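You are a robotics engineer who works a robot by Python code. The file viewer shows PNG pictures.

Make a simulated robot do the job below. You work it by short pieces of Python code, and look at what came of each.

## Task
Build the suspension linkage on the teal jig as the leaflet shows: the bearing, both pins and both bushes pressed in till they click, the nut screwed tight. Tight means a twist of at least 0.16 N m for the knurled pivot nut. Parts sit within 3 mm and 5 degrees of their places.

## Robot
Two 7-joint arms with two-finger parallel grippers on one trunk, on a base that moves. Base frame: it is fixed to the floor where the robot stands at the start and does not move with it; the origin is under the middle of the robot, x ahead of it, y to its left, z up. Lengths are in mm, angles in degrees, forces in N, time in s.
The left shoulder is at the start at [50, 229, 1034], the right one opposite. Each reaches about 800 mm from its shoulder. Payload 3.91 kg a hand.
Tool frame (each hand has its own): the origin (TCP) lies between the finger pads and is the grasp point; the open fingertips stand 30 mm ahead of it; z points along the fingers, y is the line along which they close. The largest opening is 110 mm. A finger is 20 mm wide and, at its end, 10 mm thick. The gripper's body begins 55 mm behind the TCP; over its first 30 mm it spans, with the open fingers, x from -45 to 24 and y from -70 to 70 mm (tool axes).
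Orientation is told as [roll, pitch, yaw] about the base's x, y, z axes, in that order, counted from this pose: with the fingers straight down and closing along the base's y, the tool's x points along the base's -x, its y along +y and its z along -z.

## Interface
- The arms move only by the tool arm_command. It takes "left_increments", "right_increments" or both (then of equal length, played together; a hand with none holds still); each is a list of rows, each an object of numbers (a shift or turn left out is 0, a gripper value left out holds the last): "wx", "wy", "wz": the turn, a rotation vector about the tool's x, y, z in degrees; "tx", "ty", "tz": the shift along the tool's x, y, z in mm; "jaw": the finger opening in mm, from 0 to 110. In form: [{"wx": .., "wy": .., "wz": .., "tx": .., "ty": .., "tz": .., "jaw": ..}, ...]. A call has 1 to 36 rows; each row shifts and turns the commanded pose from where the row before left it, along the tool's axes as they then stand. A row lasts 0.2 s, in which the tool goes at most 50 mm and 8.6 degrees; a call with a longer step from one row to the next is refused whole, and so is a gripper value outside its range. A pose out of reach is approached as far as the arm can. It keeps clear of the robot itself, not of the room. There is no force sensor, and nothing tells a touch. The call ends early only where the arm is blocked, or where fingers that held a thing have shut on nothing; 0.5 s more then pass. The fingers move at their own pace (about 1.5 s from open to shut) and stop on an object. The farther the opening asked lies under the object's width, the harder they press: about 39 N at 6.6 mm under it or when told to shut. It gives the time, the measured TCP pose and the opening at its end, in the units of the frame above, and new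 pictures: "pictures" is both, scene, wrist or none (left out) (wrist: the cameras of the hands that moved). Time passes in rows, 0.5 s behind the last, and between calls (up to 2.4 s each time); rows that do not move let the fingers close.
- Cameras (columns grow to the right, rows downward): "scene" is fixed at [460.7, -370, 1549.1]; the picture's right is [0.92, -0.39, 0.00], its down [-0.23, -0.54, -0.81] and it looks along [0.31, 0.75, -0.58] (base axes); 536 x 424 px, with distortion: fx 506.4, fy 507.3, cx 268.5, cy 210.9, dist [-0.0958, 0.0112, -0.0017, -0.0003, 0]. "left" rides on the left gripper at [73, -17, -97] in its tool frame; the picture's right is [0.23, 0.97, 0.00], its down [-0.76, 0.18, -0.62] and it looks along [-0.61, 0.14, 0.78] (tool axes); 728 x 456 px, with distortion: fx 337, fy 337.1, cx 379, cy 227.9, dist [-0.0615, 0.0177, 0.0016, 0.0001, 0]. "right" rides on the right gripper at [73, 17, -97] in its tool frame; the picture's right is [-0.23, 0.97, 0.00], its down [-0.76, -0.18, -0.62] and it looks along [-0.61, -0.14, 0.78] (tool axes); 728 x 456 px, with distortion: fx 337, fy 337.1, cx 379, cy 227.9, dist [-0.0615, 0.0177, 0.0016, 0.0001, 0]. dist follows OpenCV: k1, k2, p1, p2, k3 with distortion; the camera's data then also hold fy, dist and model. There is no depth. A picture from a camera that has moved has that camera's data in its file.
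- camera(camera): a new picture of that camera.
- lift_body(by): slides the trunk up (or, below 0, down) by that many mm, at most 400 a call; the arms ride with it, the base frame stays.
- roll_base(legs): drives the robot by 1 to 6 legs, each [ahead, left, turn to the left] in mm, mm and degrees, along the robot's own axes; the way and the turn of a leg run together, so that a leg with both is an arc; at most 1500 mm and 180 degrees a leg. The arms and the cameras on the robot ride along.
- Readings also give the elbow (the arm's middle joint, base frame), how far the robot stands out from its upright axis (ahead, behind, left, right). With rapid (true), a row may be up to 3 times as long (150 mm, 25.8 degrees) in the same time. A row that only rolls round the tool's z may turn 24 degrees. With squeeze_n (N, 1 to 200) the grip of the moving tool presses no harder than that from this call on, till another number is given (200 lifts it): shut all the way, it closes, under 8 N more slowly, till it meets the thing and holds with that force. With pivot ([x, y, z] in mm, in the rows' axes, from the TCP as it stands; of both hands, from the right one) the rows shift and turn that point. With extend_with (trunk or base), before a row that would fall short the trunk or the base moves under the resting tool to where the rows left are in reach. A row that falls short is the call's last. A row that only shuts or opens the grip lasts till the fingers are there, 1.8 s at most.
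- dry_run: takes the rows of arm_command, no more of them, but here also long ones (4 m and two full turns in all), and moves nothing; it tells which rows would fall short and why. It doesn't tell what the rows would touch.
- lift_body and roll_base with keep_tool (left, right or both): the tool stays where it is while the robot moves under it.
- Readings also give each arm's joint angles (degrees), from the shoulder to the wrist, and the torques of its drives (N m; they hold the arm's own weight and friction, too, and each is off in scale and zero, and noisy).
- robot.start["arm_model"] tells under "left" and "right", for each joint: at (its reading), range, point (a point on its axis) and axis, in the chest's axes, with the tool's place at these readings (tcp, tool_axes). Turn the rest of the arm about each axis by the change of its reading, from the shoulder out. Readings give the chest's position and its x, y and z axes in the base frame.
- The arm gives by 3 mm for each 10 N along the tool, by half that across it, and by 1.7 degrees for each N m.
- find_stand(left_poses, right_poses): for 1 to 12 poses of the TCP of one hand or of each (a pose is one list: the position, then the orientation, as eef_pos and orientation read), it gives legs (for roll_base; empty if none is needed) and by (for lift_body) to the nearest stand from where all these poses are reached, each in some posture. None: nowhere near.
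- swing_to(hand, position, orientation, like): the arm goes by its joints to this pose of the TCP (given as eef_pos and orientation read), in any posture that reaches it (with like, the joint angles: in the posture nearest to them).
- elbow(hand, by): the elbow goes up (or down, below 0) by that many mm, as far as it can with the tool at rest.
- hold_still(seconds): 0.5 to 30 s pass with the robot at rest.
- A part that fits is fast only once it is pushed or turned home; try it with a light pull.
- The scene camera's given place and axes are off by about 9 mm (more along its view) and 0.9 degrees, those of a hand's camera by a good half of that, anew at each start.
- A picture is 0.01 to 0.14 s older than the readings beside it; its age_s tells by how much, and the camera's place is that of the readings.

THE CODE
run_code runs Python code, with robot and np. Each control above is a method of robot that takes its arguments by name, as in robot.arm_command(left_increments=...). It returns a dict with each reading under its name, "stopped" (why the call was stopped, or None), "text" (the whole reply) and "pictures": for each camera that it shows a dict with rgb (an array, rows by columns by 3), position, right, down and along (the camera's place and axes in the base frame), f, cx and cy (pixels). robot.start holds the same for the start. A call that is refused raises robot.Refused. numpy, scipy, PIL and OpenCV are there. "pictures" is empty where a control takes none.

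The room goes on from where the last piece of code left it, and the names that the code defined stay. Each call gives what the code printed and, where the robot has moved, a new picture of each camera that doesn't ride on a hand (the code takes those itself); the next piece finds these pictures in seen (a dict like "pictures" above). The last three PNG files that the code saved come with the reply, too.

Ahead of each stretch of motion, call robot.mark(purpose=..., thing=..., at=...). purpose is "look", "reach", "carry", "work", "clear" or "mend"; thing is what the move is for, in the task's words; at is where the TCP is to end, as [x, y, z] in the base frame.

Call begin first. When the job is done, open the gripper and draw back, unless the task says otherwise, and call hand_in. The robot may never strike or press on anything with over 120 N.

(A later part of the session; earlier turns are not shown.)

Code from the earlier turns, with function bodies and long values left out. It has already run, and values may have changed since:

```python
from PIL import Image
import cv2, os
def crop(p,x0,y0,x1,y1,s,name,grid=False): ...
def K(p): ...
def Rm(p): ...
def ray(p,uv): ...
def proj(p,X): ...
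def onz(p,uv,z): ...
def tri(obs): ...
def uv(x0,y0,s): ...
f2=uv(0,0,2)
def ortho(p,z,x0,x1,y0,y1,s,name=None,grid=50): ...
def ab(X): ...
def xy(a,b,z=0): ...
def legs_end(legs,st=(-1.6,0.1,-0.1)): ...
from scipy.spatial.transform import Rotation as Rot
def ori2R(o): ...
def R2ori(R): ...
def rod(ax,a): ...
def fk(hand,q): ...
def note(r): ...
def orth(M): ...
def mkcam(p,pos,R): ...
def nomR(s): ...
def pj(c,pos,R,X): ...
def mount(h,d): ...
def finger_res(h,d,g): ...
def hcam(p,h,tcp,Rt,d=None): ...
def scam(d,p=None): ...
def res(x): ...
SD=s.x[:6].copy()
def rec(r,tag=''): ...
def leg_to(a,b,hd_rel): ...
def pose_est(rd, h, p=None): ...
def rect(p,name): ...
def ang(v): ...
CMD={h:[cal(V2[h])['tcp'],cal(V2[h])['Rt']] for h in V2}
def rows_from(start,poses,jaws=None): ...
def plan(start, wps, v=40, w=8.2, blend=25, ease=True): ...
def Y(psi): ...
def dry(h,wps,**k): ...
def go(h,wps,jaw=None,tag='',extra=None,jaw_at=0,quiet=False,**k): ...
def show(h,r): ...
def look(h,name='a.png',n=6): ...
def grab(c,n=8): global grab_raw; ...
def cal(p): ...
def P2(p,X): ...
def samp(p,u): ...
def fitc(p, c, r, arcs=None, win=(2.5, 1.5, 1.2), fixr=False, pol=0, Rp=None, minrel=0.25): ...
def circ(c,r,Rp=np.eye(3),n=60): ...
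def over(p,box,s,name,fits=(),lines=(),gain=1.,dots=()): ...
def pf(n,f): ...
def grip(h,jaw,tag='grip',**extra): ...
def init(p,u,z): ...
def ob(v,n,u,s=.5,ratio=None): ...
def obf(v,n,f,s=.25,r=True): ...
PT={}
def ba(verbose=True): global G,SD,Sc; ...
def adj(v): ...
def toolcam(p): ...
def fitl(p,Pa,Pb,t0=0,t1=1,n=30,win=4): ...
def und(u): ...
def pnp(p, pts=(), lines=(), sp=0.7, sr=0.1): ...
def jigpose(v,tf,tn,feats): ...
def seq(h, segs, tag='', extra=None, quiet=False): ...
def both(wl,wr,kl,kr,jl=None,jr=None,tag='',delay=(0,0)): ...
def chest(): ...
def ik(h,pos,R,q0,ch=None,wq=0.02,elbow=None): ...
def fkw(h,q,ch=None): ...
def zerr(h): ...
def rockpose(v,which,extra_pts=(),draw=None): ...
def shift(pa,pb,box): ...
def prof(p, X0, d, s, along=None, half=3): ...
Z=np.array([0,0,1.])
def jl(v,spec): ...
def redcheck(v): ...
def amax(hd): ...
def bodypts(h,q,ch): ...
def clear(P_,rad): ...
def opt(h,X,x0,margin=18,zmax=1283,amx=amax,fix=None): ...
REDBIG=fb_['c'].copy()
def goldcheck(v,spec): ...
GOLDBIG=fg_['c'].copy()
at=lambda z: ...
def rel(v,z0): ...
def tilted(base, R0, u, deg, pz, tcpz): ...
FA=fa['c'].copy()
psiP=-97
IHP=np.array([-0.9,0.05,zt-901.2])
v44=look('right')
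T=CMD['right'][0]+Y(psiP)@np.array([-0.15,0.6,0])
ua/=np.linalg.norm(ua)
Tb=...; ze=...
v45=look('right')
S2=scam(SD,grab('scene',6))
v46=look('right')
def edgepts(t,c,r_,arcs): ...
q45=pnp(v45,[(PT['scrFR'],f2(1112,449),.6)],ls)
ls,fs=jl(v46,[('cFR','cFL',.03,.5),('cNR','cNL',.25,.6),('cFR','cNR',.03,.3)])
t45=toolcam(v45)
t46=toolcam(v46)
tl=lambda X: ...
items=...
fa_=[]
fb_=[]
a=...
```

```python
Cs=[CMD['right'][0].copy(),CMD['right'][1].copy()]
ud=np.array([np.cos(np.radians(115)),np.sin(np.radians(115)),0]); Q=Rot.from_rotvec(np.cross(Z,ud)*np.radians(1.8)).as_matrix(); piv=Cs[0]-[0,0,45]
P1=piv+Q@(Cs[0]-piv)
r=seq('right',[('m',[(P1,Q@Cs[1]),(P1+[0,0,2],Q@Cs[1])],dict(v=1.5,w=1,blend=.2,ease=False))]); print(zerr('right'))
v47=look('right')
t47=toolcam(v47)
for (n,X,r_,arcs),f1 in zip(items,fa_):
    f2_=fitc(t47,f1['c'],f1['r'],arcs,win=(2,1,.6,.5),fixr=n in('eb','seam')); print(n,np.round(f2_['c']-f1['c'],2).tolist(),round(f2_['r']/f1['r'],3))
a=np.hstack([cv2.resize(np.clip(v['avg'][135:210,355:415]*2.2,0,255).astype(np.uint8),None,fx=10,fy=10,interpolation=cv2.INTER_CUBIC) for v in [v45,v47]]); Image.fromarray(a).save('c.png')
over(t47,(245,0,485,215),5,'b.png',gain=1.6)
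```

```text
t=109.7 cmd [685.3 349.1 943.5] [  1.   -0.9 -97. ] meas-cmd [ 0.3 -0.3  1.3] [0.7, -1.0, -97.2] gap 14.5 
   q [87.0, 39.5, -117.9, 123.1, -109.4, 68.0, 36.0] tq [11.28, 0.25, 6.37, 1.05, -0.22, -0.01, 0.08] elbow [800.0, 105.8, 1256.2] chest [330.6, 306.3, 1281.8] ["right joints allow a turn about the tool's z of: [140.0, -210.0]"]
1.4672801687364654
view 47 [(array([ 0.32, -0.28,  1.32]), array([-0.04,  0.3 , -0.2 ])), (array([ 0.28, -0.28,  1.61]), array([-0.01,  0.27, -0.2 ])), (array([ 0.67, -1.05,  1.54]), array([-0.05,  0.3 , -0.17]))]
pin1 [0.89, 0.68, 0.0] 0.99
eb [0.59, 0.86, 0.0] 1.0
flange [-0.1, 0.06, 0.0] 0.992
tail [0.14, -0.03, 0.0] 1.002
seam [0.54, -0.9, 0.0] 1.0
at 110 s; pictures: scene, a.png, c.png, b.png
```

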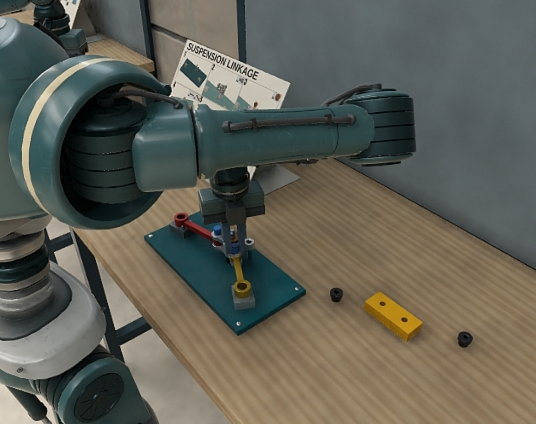

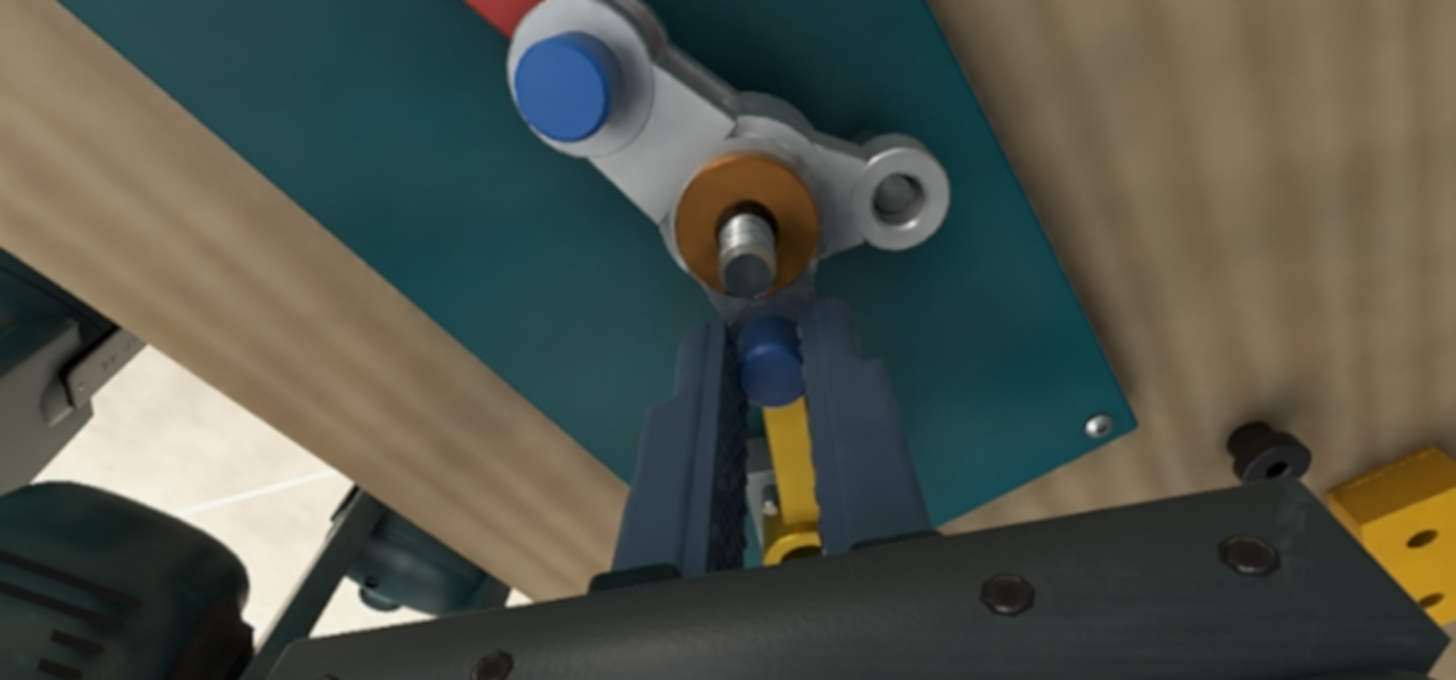

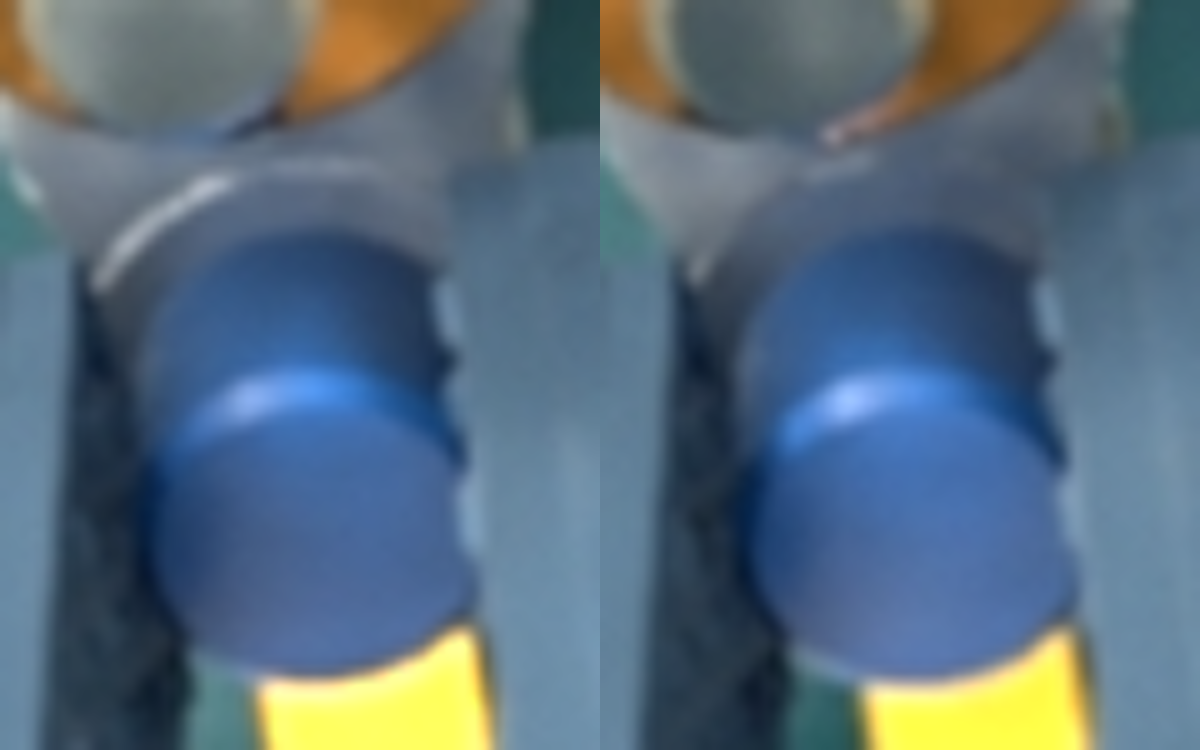

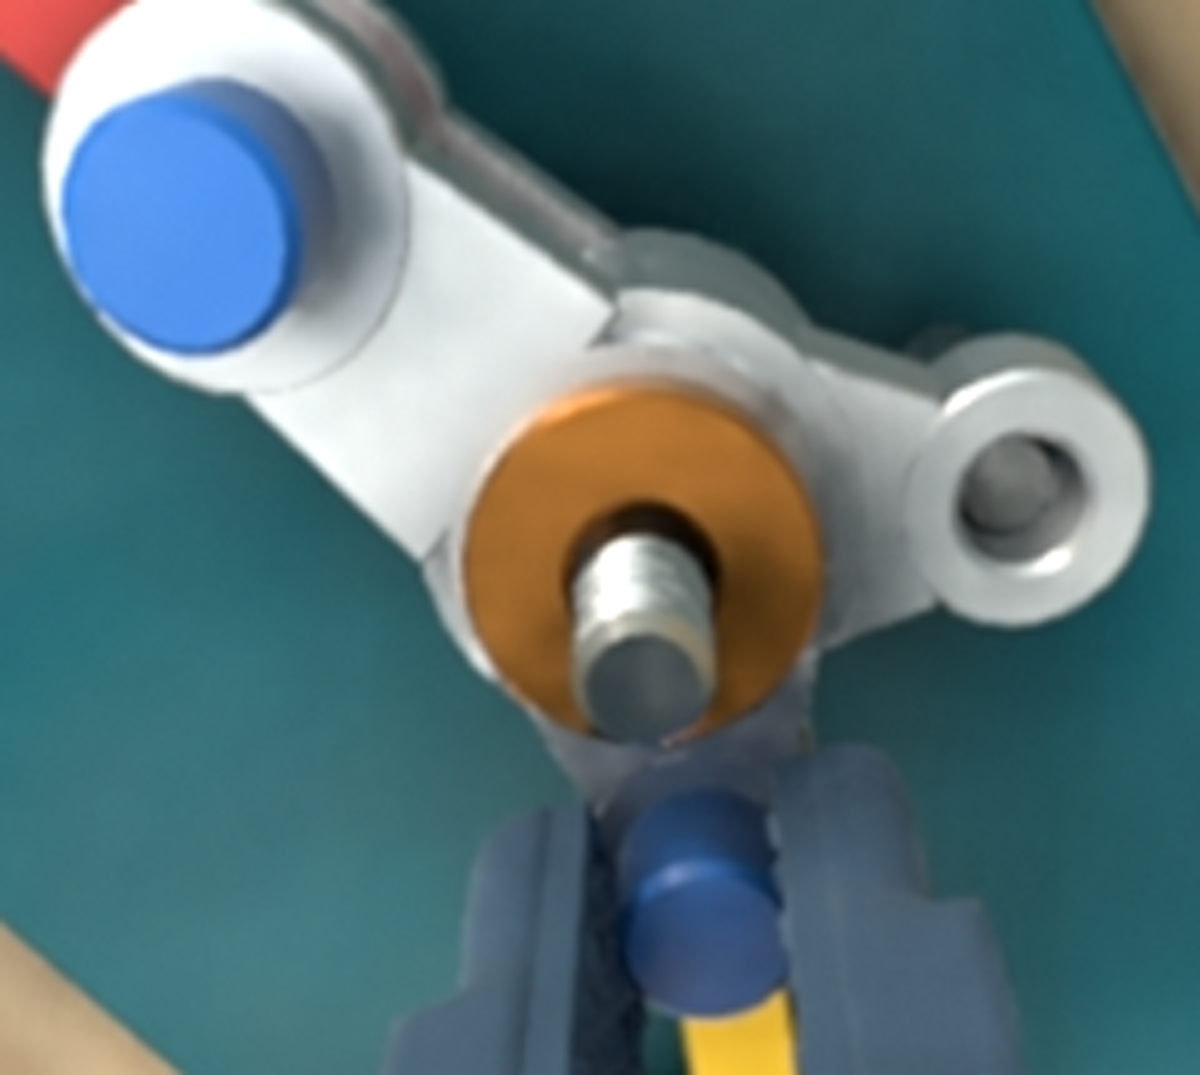

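```python
C2=[CMD['right'][0].copy(),CMD['right'][1].copy()]
Q=Rot.from_rotvec(np.cross(Z,ud)*np.radians(1.2)).as_matrix(); piv=C2[0]+C2[1][:,2]*43
P1=piv+Q@(C2[0]-piv)
r=seq('right',[('m',[(P1,Q@C2[1]),(P1+[0,0,1.3],Q@C2[1])],dict(v=1.5,w=1.3,blend=.2,ease=False))]); print(zerr('right'))
v48=look('right')
t48=toolcam(v48)
for (n,X,r_,arcs),f1 in zip(items,fa_):
    f2_=fitc(t48,f1['c'],f1['r'],arcs,win=(2,1,.6,.5),fixr=n in('eb','seam')); print(n,np.round(f2_['c']-f1['c'],2).tolist(),round(f2_['r']/f1['r'],3))
a=np.hstack([cv2.resize(np.clip(v['avg'][135:210,355:415]*2.2,0,255).astype(np.uint8),None,fx=10,fy=10,interpolation=cv2.INTER_CUBIC) for v in [v45,v48]]); Image.fromarray(a).save('c.png')
over(t48,(245,0,485,215),5,'b.png',gain=1.6)
```

```text
t=110.2 cmd [684.9 349.9 944.7] [  1.6  -1.9 -97. ] meas-cmd [-0.3 -0.2  0.3] [1.5, -1.8, -97.2] gap 14.5 
   q [87.1, 38.5, -118.0, 123.0, -109.4, 69.2, 36.8] tq [11.5, 0.57, 6.09, 0.88, -0.24, -0.03, 0.05] elbow [802.0, 108.0, 1258.6] chest [330.6, 306.6, 1281.7] ["right joints allow a turn about the tool's z of: [140.0, -210.0]"]
0.30557985921348063
view 48 [(array([-0.3 , -0.19,  0.25]), array([ 0.16,  0.11, -0.19])), (array([-0.24, -0.85,  0.36]), array([ 0.02,  0.07, -0.09])), (array([ 0.35, -1.45,  0.91]), array([ 0.05,  0.05, -0.05]))]
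pin1 [0.94, 0.63, 0.0] 0.988
eb [0.6, 0.83, 0.0] 1.0
flange [-0.14, 0.1, 0.0] 0.99
tail [0.16, -0.04, 0.0] 0.998
seam [0.59, 0.04, 0.0] 1.0
at 110 s; pictures: scene, a.png, c.png, b.png
```

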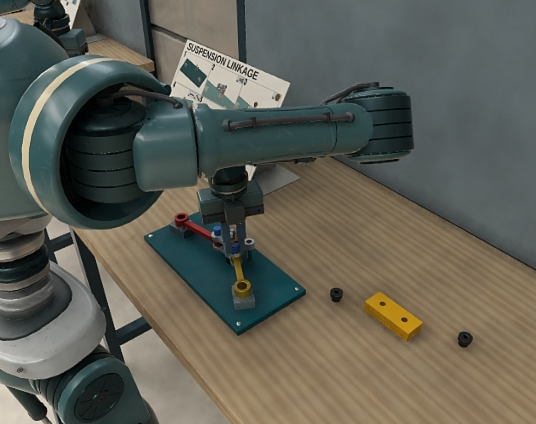

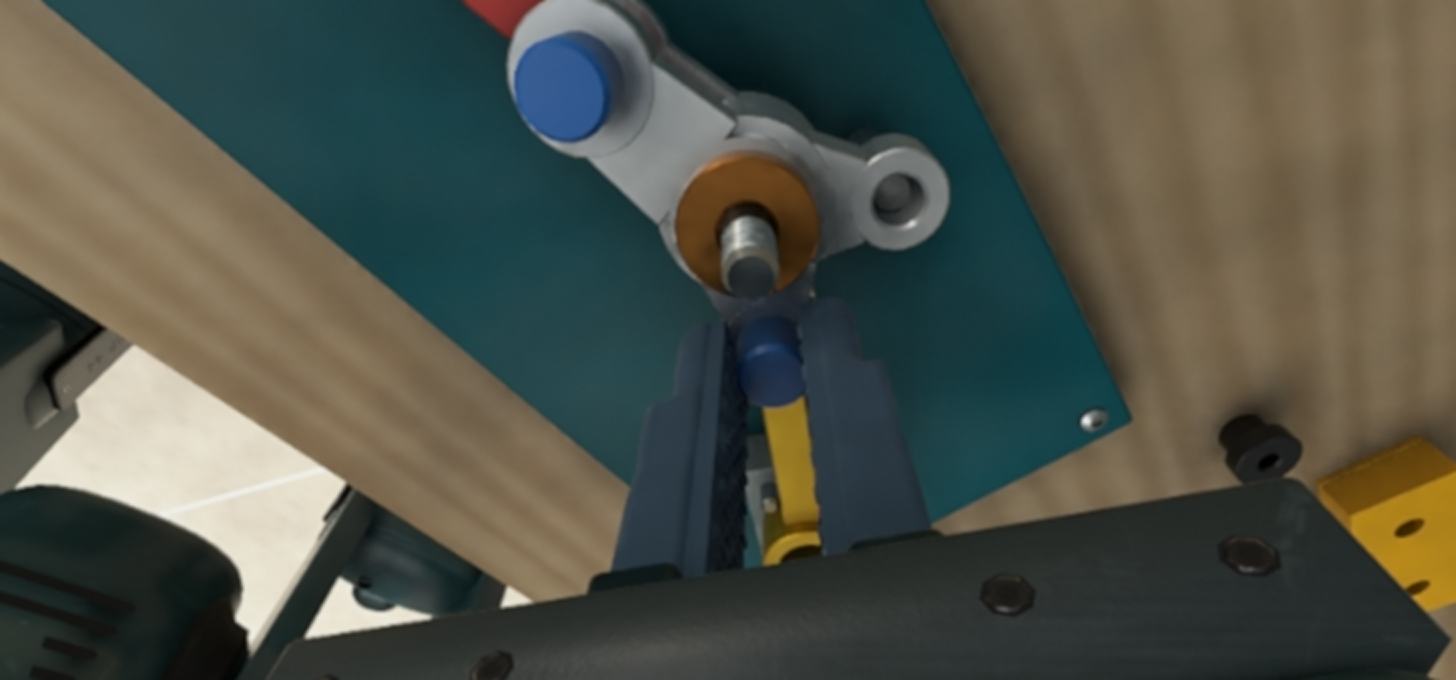

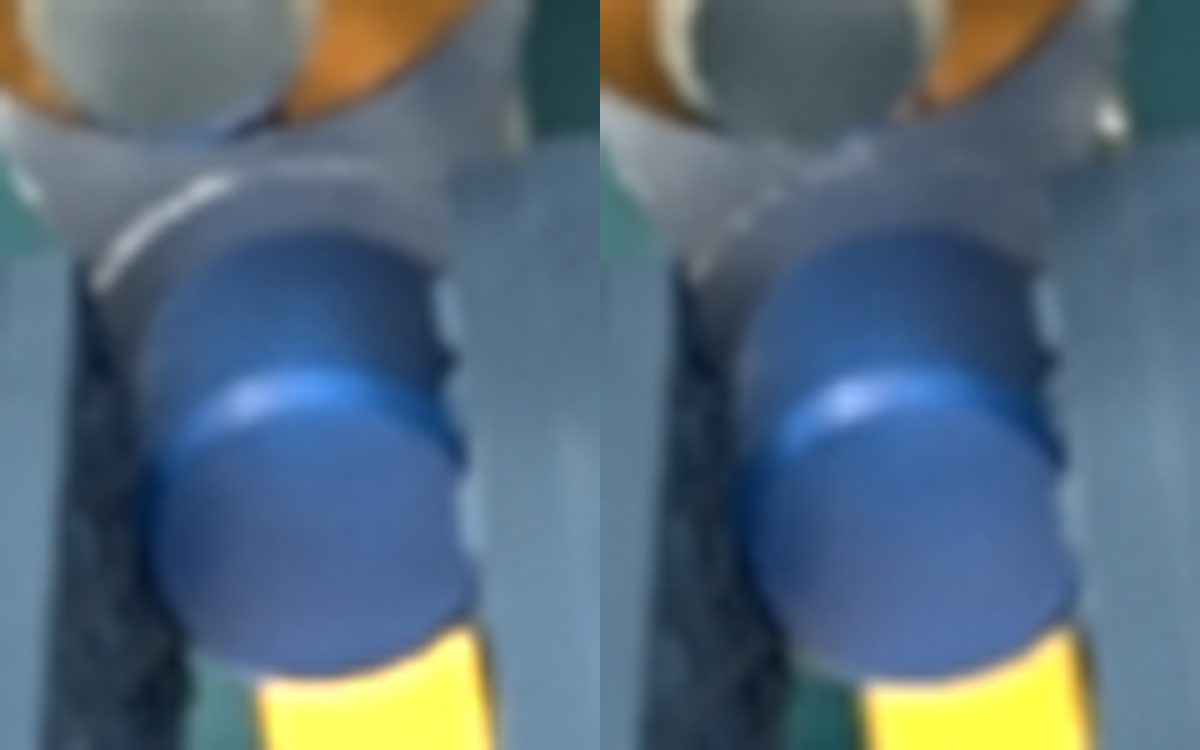

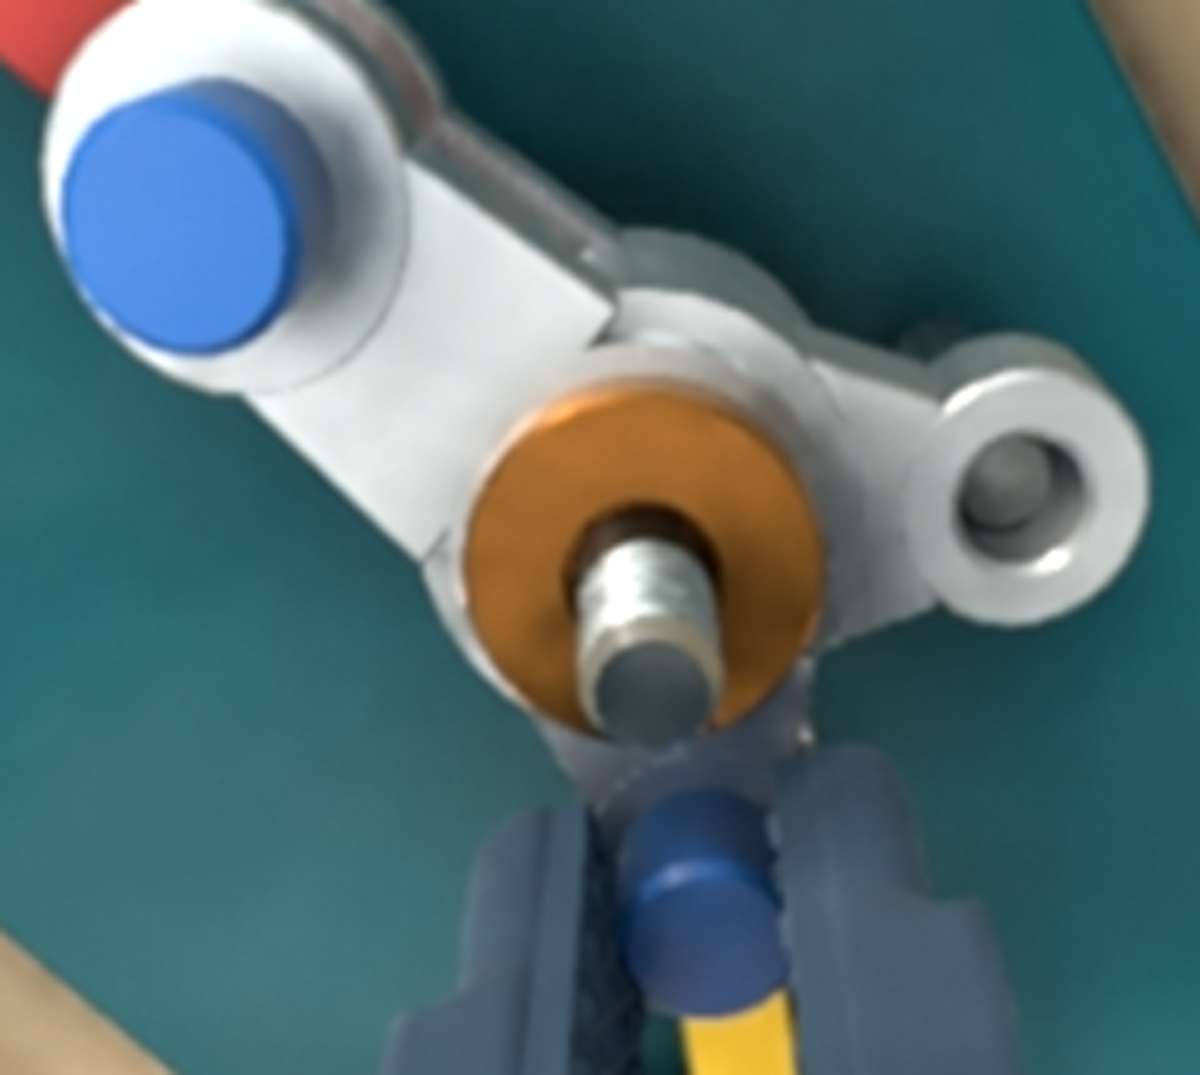

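```python
robot.mark(purpose='clear',thing='pin',at=[686,348,985])
b1=PT['bush1']; psiU=-125
r=seq('right',[('m',[tilted(T,Y(psiP),ua,.9,904,940.5),tilted(T,Y(psiP),ua,.9,904,937.5)],dict(v=2.5,w=1.5,blend=.5,ease=False)),('j',25),('m',[(np.r_[T[:2],982],Y(psiP))],dict(v=25))])
v49=look('right','b.png')
robot.mark(purpose='reach',thing='bush',at=[float(b1[0]),float(b1[1]),893])
r=go('right',[([790,255,975],Y(-116)),([b1[0],b1[1],925],Y(psiU))],v=40,jaw=36,blend=40)
v50=look('right','a.png')
q=adj('v30'); f=fitc(q,b1,11.9,[(-110,50)],win=(2,1,.6)); pf('v30',f); c=f['c']
over(q,(600,95,675,155),12,'c.png',lines=[circ(c,11.9),circ(c-[0,0,7],12),circ(c-[0,0,19],8.5)],gain=2.2)
```

```text
t=112.4 cmd [685.9 348.2 982. ] [  0.   0. -97.] meas-cmd [-0.5 -0.1  2.4] [0.0, 0.2, -97.1] gap 25.3 
   q [92.8, 42.2, -115.7, 127.2, -103.4, 69.8, 34.6] tq [9.77, -0.27, 5.44, 0.08, -0.08, 0.0, 0.03] elbow [799.2, 89.5, 1283.3] chest [332.3, 306.8, 1279.2] ["right joints allow a turn about the tool's z of: [140.0, -210.0]"]
view 49 [(array([-0.55, -0.08,  2.4 ]), array([ 0.2 , -0.02, -0.1 ])), (array([1.73, 0.62, 3.09]), array([ 0.17, -0.09, -0.06])), (array([-0.03, -0.87,  4.06]), array([ 0.12,  0.02, -0.03]))]
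t=114.3 cmd [833.2 211.4 925. ] [   0.    0. -125.] meas-cmd [ 1.5 -0.6  2.4] [0.3, -0.2, -125.1] gap 36.3 
   q [89.1, 66.8, -120.4, 108.7, -101.5, 61.1, 20.8] tq [8.39, 0.38, 5.69, 0.49, -0.2, -0.12, 0.04] elbow [750.3, -34.3, 1267.5] chest [332.2, 306.8, 1279.7] ["right joints allow a turn about the tool's z of: [150.0, -190.0]"]
view 50 [(array([ 1.55, -0.64,  2.4 ]), array([-0.34, -0.13, -0.1 ])), (array([ 2.78, -0.14,  2.35]), array([-0.4 , -0.02, -0.16])), (array([ 0.67, -0.47,  2.86]), array([-0.32, -0.02, -0.01]))]
v30 [833.16, 211.88, 869.34] r 11.86 n 40/40 rms 0.06
at 114 s; pictures: scene, b.png, a.png, c.png
```

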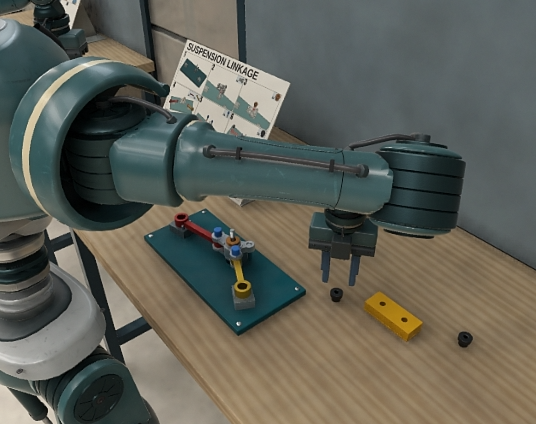

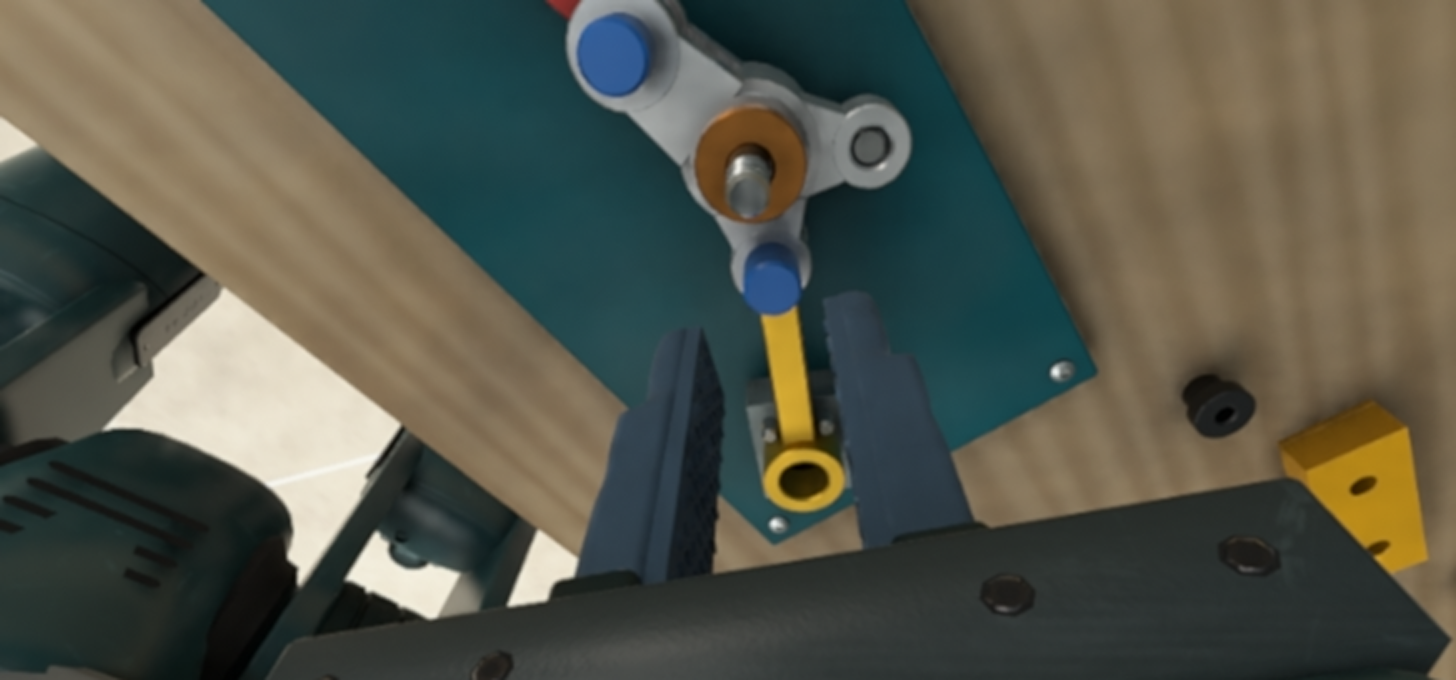

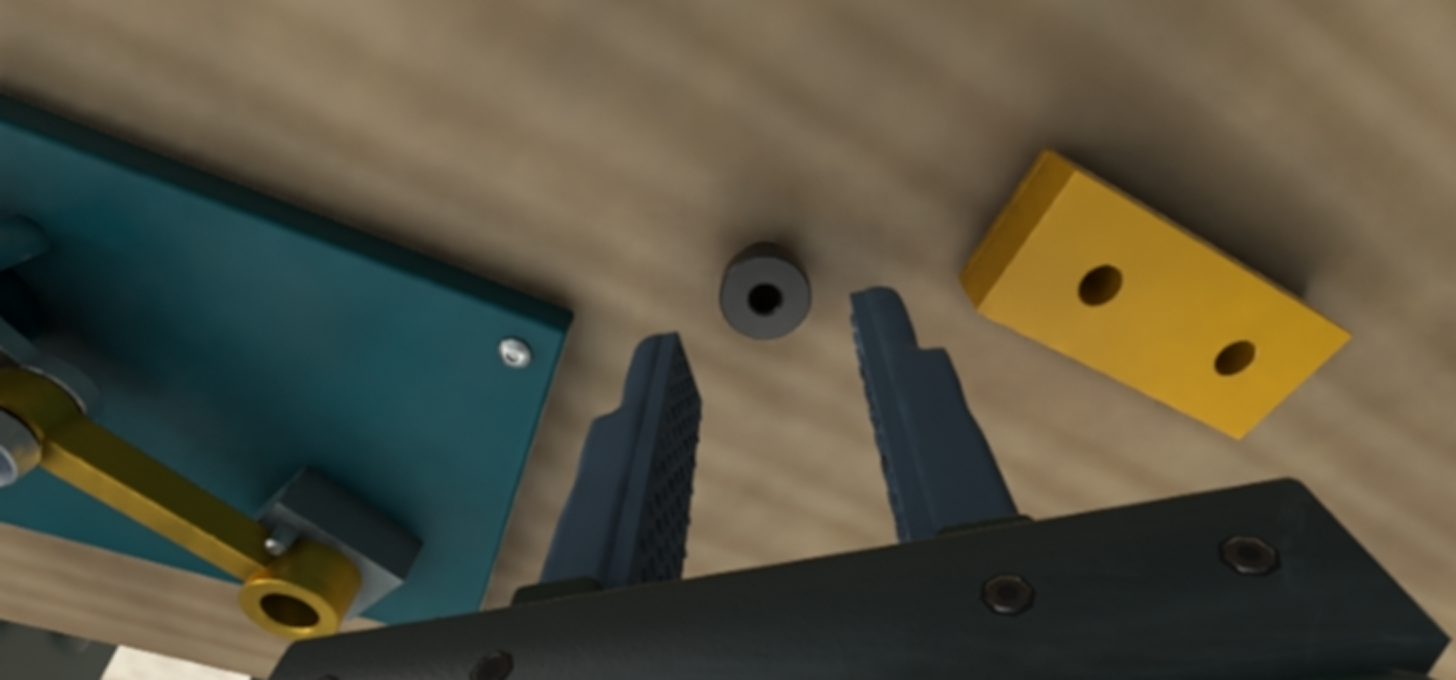

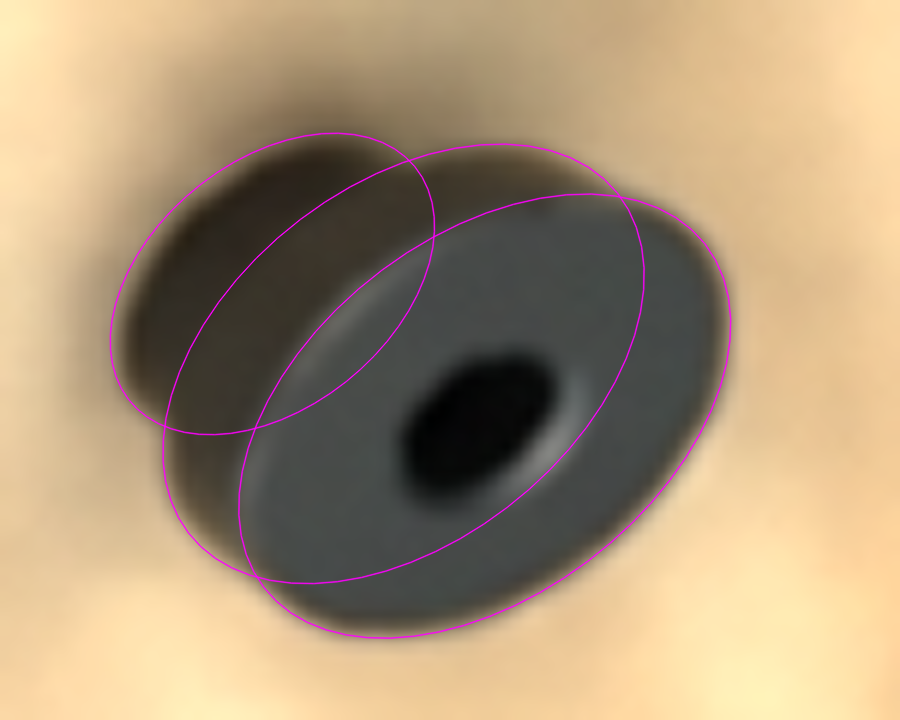

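```python
import inspect,time
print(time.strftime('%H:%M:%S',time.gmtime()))
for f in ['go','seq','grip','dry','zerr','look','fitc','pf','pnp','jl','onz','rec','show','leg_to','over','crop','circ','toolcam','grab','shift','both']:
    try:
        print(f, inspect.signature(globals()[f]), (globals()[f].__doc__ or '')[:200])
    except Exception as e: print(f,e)
print(CMD['right'][0], CMD['left'][0])
print({k:np.round(v,1).tolist() for k,v in PT.items()})
v51=look('right','v51')
```

```text
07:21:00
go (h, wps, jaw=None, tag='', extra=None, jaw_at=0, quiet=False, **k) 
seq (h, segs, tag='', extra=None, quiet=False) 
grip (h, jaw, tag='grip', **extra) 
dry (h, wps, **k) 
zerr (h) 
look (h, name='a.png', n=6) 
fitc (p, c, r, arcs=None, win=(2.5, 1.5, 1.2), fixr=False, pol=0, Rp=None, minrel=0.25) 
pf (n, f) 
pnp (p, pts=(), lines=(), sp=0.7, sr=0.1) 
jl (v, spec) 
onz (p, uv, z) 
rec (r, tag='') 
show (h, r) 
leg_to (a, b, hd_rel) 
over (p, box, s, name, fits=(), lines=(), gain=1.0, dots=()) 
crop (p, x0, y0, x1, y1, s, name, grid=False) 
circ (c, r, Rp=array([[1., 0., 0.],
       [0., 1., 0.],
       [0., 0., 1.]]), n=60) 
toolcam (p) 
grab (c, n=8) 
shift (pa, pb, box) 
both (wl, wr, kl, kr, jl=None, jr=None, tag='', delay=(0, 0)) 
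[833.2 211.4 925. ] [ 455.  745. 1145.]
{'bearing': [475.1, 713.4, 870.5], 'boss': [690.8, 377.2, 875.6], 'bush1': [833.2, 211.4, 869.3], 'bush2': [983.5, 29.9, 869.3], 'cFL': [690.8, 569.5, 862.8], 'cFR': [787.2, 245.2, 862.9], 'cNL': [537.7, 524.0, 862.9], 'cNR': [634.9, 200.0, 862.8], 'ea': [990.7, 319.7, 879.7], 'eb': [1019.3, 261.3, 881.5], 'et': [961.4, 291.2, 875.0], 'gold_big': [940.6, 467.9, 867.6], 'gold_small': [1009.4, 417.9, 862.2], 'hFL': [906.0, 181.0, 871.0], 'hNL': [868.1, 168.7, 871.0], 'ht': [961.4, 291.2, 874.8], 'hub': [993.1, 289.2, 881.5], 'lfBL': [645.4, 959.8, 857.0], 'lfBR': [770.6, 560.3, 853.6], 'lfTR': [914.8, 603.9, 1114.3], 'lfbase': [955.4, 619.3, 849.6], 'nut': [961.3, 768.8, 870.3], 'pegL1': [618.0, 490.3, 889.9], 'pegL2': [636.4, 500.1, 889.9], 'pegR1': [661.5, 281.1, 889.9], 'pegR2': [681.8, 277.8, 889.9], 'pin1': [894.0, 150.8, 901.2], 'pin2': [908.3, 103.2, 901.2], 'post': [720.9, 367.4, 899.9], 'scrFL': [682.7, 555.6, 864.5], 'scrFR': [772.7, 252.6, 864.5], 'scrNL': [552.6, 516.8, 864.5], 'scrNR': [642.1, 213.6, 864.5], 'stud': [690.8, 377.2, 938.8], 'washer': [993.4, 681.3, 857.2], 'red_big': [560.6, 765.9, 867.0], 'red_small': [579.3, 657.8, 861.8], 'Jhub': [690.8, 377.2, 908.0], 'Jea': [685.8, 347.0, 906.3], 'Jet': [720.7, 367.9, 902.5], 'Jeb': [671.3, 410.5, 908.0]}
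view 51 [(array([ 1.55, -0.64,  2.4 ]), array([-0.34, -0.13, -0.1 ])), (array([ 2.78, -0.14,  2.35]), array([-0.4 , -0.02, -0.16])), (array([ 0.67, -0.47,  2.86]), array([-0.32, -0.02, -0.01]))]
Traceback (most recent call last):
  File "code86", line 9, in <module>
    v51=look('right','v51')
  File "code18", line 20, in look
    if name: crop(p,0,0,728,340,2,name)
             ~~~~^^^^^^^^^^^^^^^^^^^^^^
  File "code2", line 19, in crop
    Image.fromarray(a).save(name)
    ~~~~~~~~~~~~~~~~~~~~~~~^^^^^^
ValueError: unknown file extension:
at 114 s; pictures: none, as the robot has not moved
```

```python
v51=look('right','a.png')
s=grab('scene'); crop(s,0,0,536,424,2,'s.png')
import dis
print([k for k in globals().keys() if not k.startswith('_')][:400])
```

```text
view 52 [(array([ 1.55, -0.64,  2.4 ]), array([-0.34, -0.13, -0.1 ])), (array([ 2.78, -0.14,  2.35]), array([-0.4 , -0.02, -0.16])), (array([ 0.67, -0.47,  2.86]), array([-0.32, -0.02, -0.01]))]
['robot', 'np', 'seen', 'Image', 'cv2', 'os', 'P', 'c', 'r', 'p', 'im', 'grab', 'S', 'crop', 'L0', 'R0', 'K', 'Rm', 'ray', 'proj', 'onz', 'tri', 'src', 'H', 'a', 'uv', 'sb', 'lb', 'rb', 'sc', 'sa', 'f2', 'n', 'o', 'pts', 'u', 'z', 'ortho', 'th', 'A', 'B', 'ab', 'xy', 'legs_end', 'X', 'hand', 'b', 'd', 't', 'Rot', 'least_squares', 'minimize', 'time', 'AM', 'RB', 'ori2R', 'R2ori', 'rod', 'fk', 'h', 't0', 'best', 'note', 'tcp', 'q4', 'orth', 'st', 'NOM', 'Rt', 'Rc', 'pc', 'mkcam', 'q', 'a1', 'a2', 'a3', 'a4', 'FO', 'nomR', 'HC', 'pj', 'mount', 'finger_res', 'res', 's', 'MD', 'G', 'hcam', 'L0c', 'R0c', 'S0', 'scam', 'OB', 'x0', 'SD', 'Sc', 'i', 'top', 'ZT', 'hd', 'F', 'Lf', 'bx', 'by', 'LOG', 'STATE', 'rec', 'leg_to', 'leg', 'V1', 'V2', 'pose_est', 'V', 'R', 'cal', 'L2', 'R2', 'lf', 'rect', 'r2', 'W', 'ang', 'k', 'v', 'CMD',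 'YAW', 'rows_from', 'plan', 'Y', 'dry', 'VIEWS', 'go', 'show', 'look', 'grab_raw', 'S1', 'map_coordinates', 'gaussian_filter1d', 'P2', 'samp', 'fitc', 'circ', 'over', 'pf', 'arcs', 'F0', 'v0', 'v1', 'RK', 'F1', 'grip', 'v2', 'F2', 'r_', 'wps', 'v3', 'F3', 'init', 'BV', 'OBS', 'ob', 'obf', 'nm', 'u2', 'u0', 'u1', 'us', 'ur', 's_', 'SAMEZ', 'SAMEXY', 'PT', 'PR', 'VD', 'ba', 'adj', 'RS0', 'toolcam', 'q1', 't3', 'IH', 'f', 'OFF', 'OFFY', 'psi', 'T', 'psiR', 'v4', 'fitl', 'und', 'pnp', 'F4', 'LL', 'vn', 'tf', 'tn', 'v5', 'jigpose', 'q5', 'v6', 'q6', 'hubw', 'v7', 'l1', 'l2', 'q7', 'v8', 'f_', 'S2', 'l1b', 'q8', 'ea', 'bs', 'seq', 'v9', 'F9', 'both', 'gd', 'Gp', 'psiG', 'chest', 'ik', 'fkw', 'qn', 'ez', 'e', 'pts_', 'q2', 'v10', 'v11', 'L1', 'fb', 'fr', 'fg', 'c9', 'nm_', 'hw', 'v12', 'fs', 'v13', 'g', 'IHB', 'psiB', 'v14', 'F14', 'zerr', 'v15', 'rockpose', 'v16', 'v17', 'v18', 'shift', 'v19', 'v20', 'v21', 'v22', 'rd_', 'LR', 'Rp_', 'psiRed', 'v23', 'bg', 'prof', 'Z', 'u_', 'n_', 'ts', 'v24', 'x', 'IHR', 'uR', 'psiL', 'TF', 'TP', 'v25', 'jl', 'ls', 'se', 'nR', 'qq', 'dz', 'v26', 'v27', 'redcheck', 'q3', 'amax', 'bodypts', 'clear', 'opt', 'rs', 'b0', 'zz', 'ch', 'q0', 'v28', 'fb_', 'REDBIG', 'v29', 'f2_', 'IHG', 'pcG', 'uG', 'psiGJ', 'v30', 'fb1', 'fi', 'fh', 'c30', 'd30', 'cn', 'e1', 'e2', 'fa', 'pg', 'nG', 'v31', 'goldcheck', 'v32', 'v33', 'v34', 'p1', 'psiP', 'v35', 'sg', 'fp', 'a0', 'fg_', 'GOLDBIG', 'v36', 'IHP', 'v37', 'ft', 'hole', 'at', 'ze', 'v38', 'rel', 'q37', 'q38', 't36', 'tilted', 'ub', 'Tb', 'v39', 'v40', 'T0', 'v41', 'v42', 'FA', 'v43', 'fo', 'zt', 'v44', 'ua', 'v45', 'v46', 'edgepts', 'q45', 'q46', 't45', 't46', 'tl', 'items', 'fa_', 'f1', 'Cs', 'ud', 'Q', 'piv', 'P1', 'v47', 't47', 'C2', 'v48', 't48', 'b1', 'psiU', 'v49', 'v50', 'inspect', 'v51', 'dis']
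at 114 s; pictures: a.png, s.png
```

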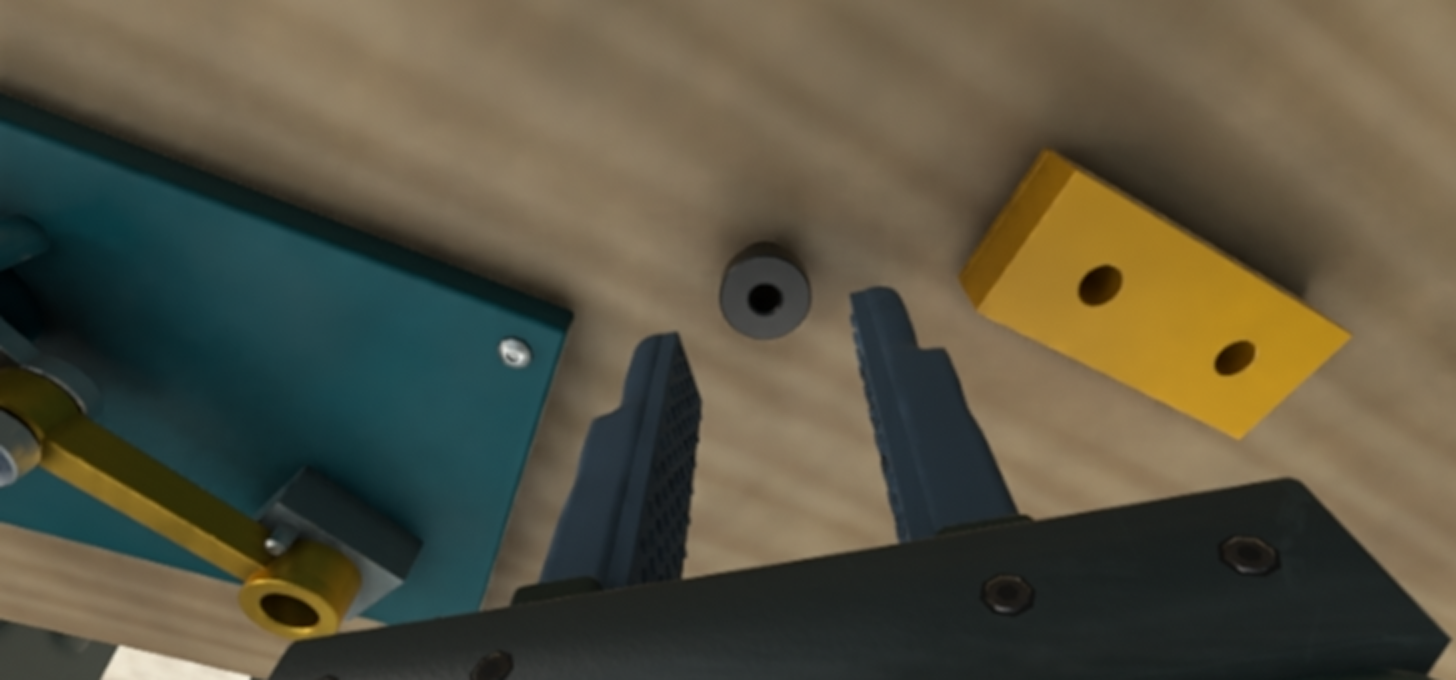

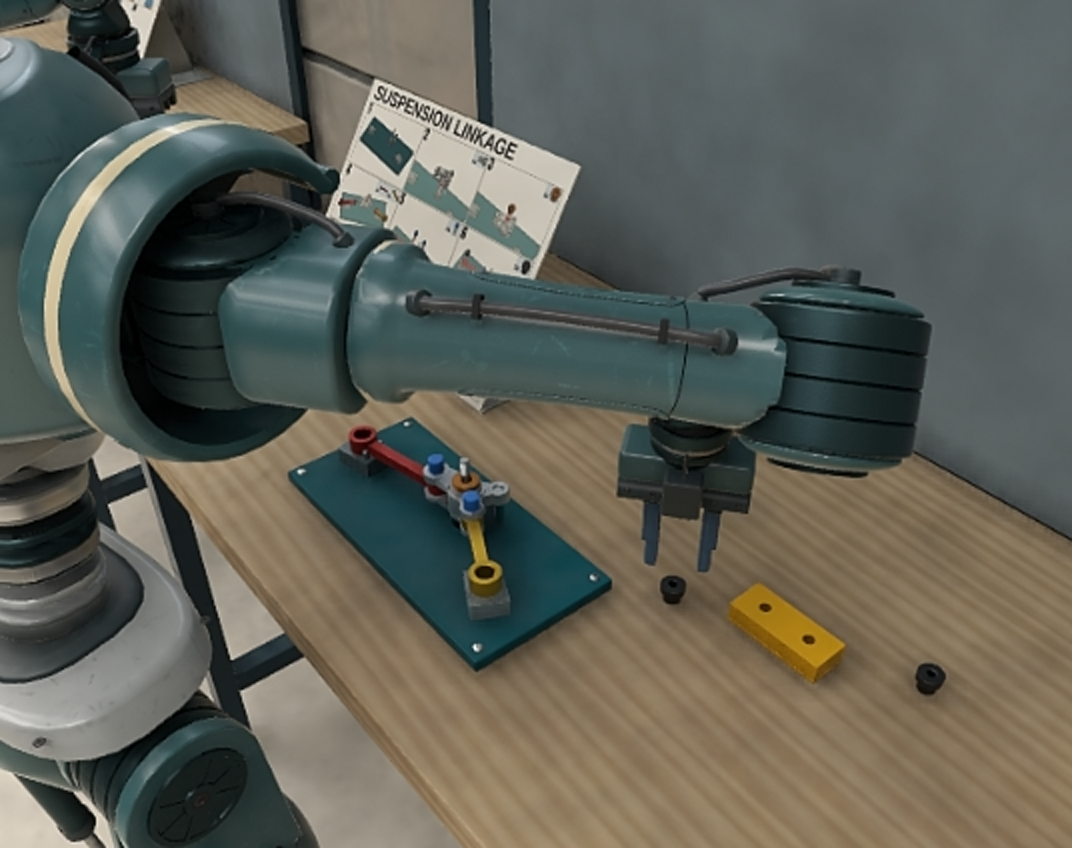

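```python
fb=fitc(v51,PT['bush1'],11.9); pf('bush',fb); print(type(fb), fb.keys() if hasattr(fb,'keys') else len(fb))
fh=fitc(v51,PT['bush1'],4.4); pf('hole',fh)
fg=fitc(v51,np.array([668.6,263.7,901]),9); pf('gold bore',fg)
print(GOLDBIG,REDBIG)
print([k for k in v51.keys()])
over(v51,(340,100,430,190),8,'a.png',fits=[fb,fh],gain=2.0)
over(v51,(100,220,230,330),7,'b.png',fits=[fg],gain=1.5)
print(zerr('right'))
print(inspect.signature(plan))
```

```text
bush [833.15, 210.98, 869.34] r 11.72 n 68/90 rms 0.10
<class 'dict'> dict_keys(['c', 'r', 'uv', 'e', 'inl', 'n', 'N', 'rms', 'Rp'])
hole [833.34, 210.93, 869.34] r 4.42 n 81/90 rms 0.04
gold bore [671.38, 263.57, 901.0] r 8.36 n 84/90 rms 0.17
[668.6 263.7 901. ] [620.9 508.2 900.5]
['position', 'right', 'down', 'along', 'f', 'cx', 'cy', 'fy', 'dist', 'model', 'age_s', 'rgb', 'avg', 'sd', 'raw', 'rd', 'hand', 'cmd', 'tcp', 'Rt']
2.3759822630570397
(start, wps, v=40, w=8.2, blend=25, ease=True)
at 114 s; pictures: a.png, b.png
```

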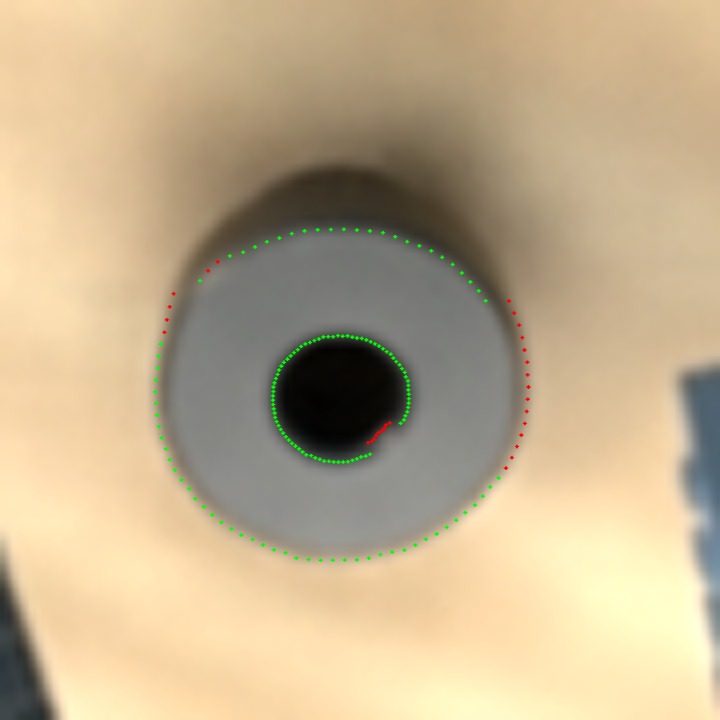

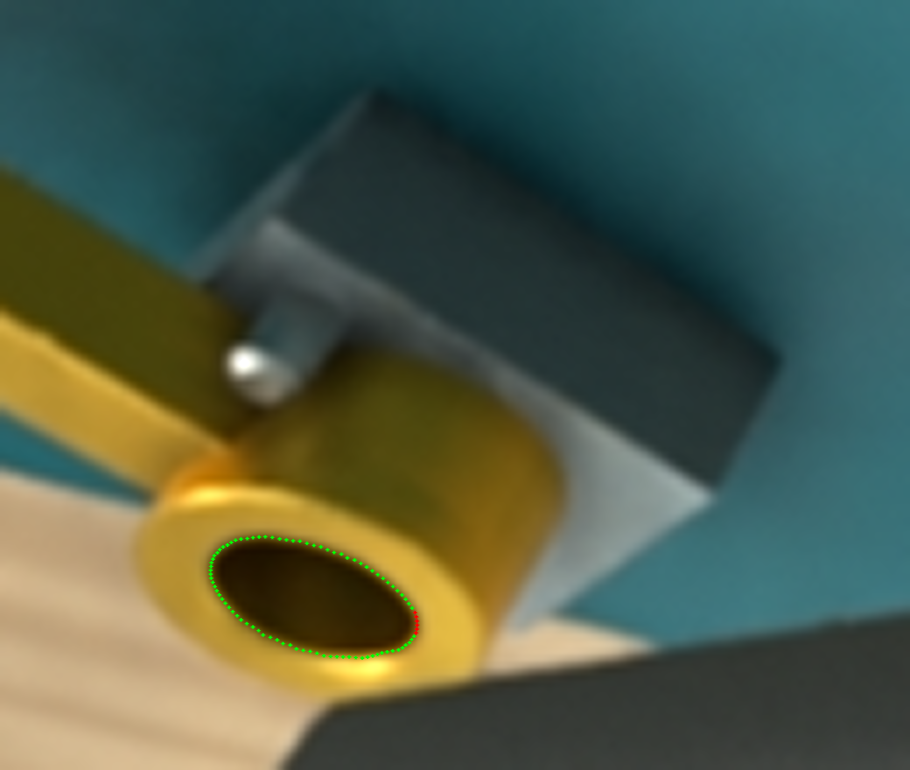

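```python
robot.mark(purpose='reach',thing='bush',at=[833.2,211.1,894.3])
r=seq('right',[('m',[([833.1,211.1,892.1],Y(psiU))],dict(v=14)),('w',1),('j',0)])
v52=look('right','a.png')
print(zerr('right'))
```

```text
t=116.3 cmd [833.1 211.1 892.1] [   0.    0. -125.] meas-cmd [ 0.7 -1.3  1.9] [0.3, -0.2, -125.1] gap 22.4 
   q [86.2, 63.7, -123.4, 105.3, -103.3, 55.6, 22.0] tq [9.13, 0.74, 5.53, 0.35, -0.12, -0.03, 0.06] elbow [758.7, -22.3, 1261.0] chest [332.3, 306.8, 1279.6] ["right joints allow a turn about the tool's z of: [150.0, -190.0]"]
view 53 [(array([ 0.7, -1.3,  1.9]), array([-0.34, -0.13, -0.1 ])), (array([1.7 , 0.11, 1.78]), array([-0.37, -0.08, -0.06])), (array([ 0.63, -0.55,  3.66]), array([-0.36, -0.06,  0.03]))]
1.8418321614378783
at 116 s; pictures: scene, a.png
```

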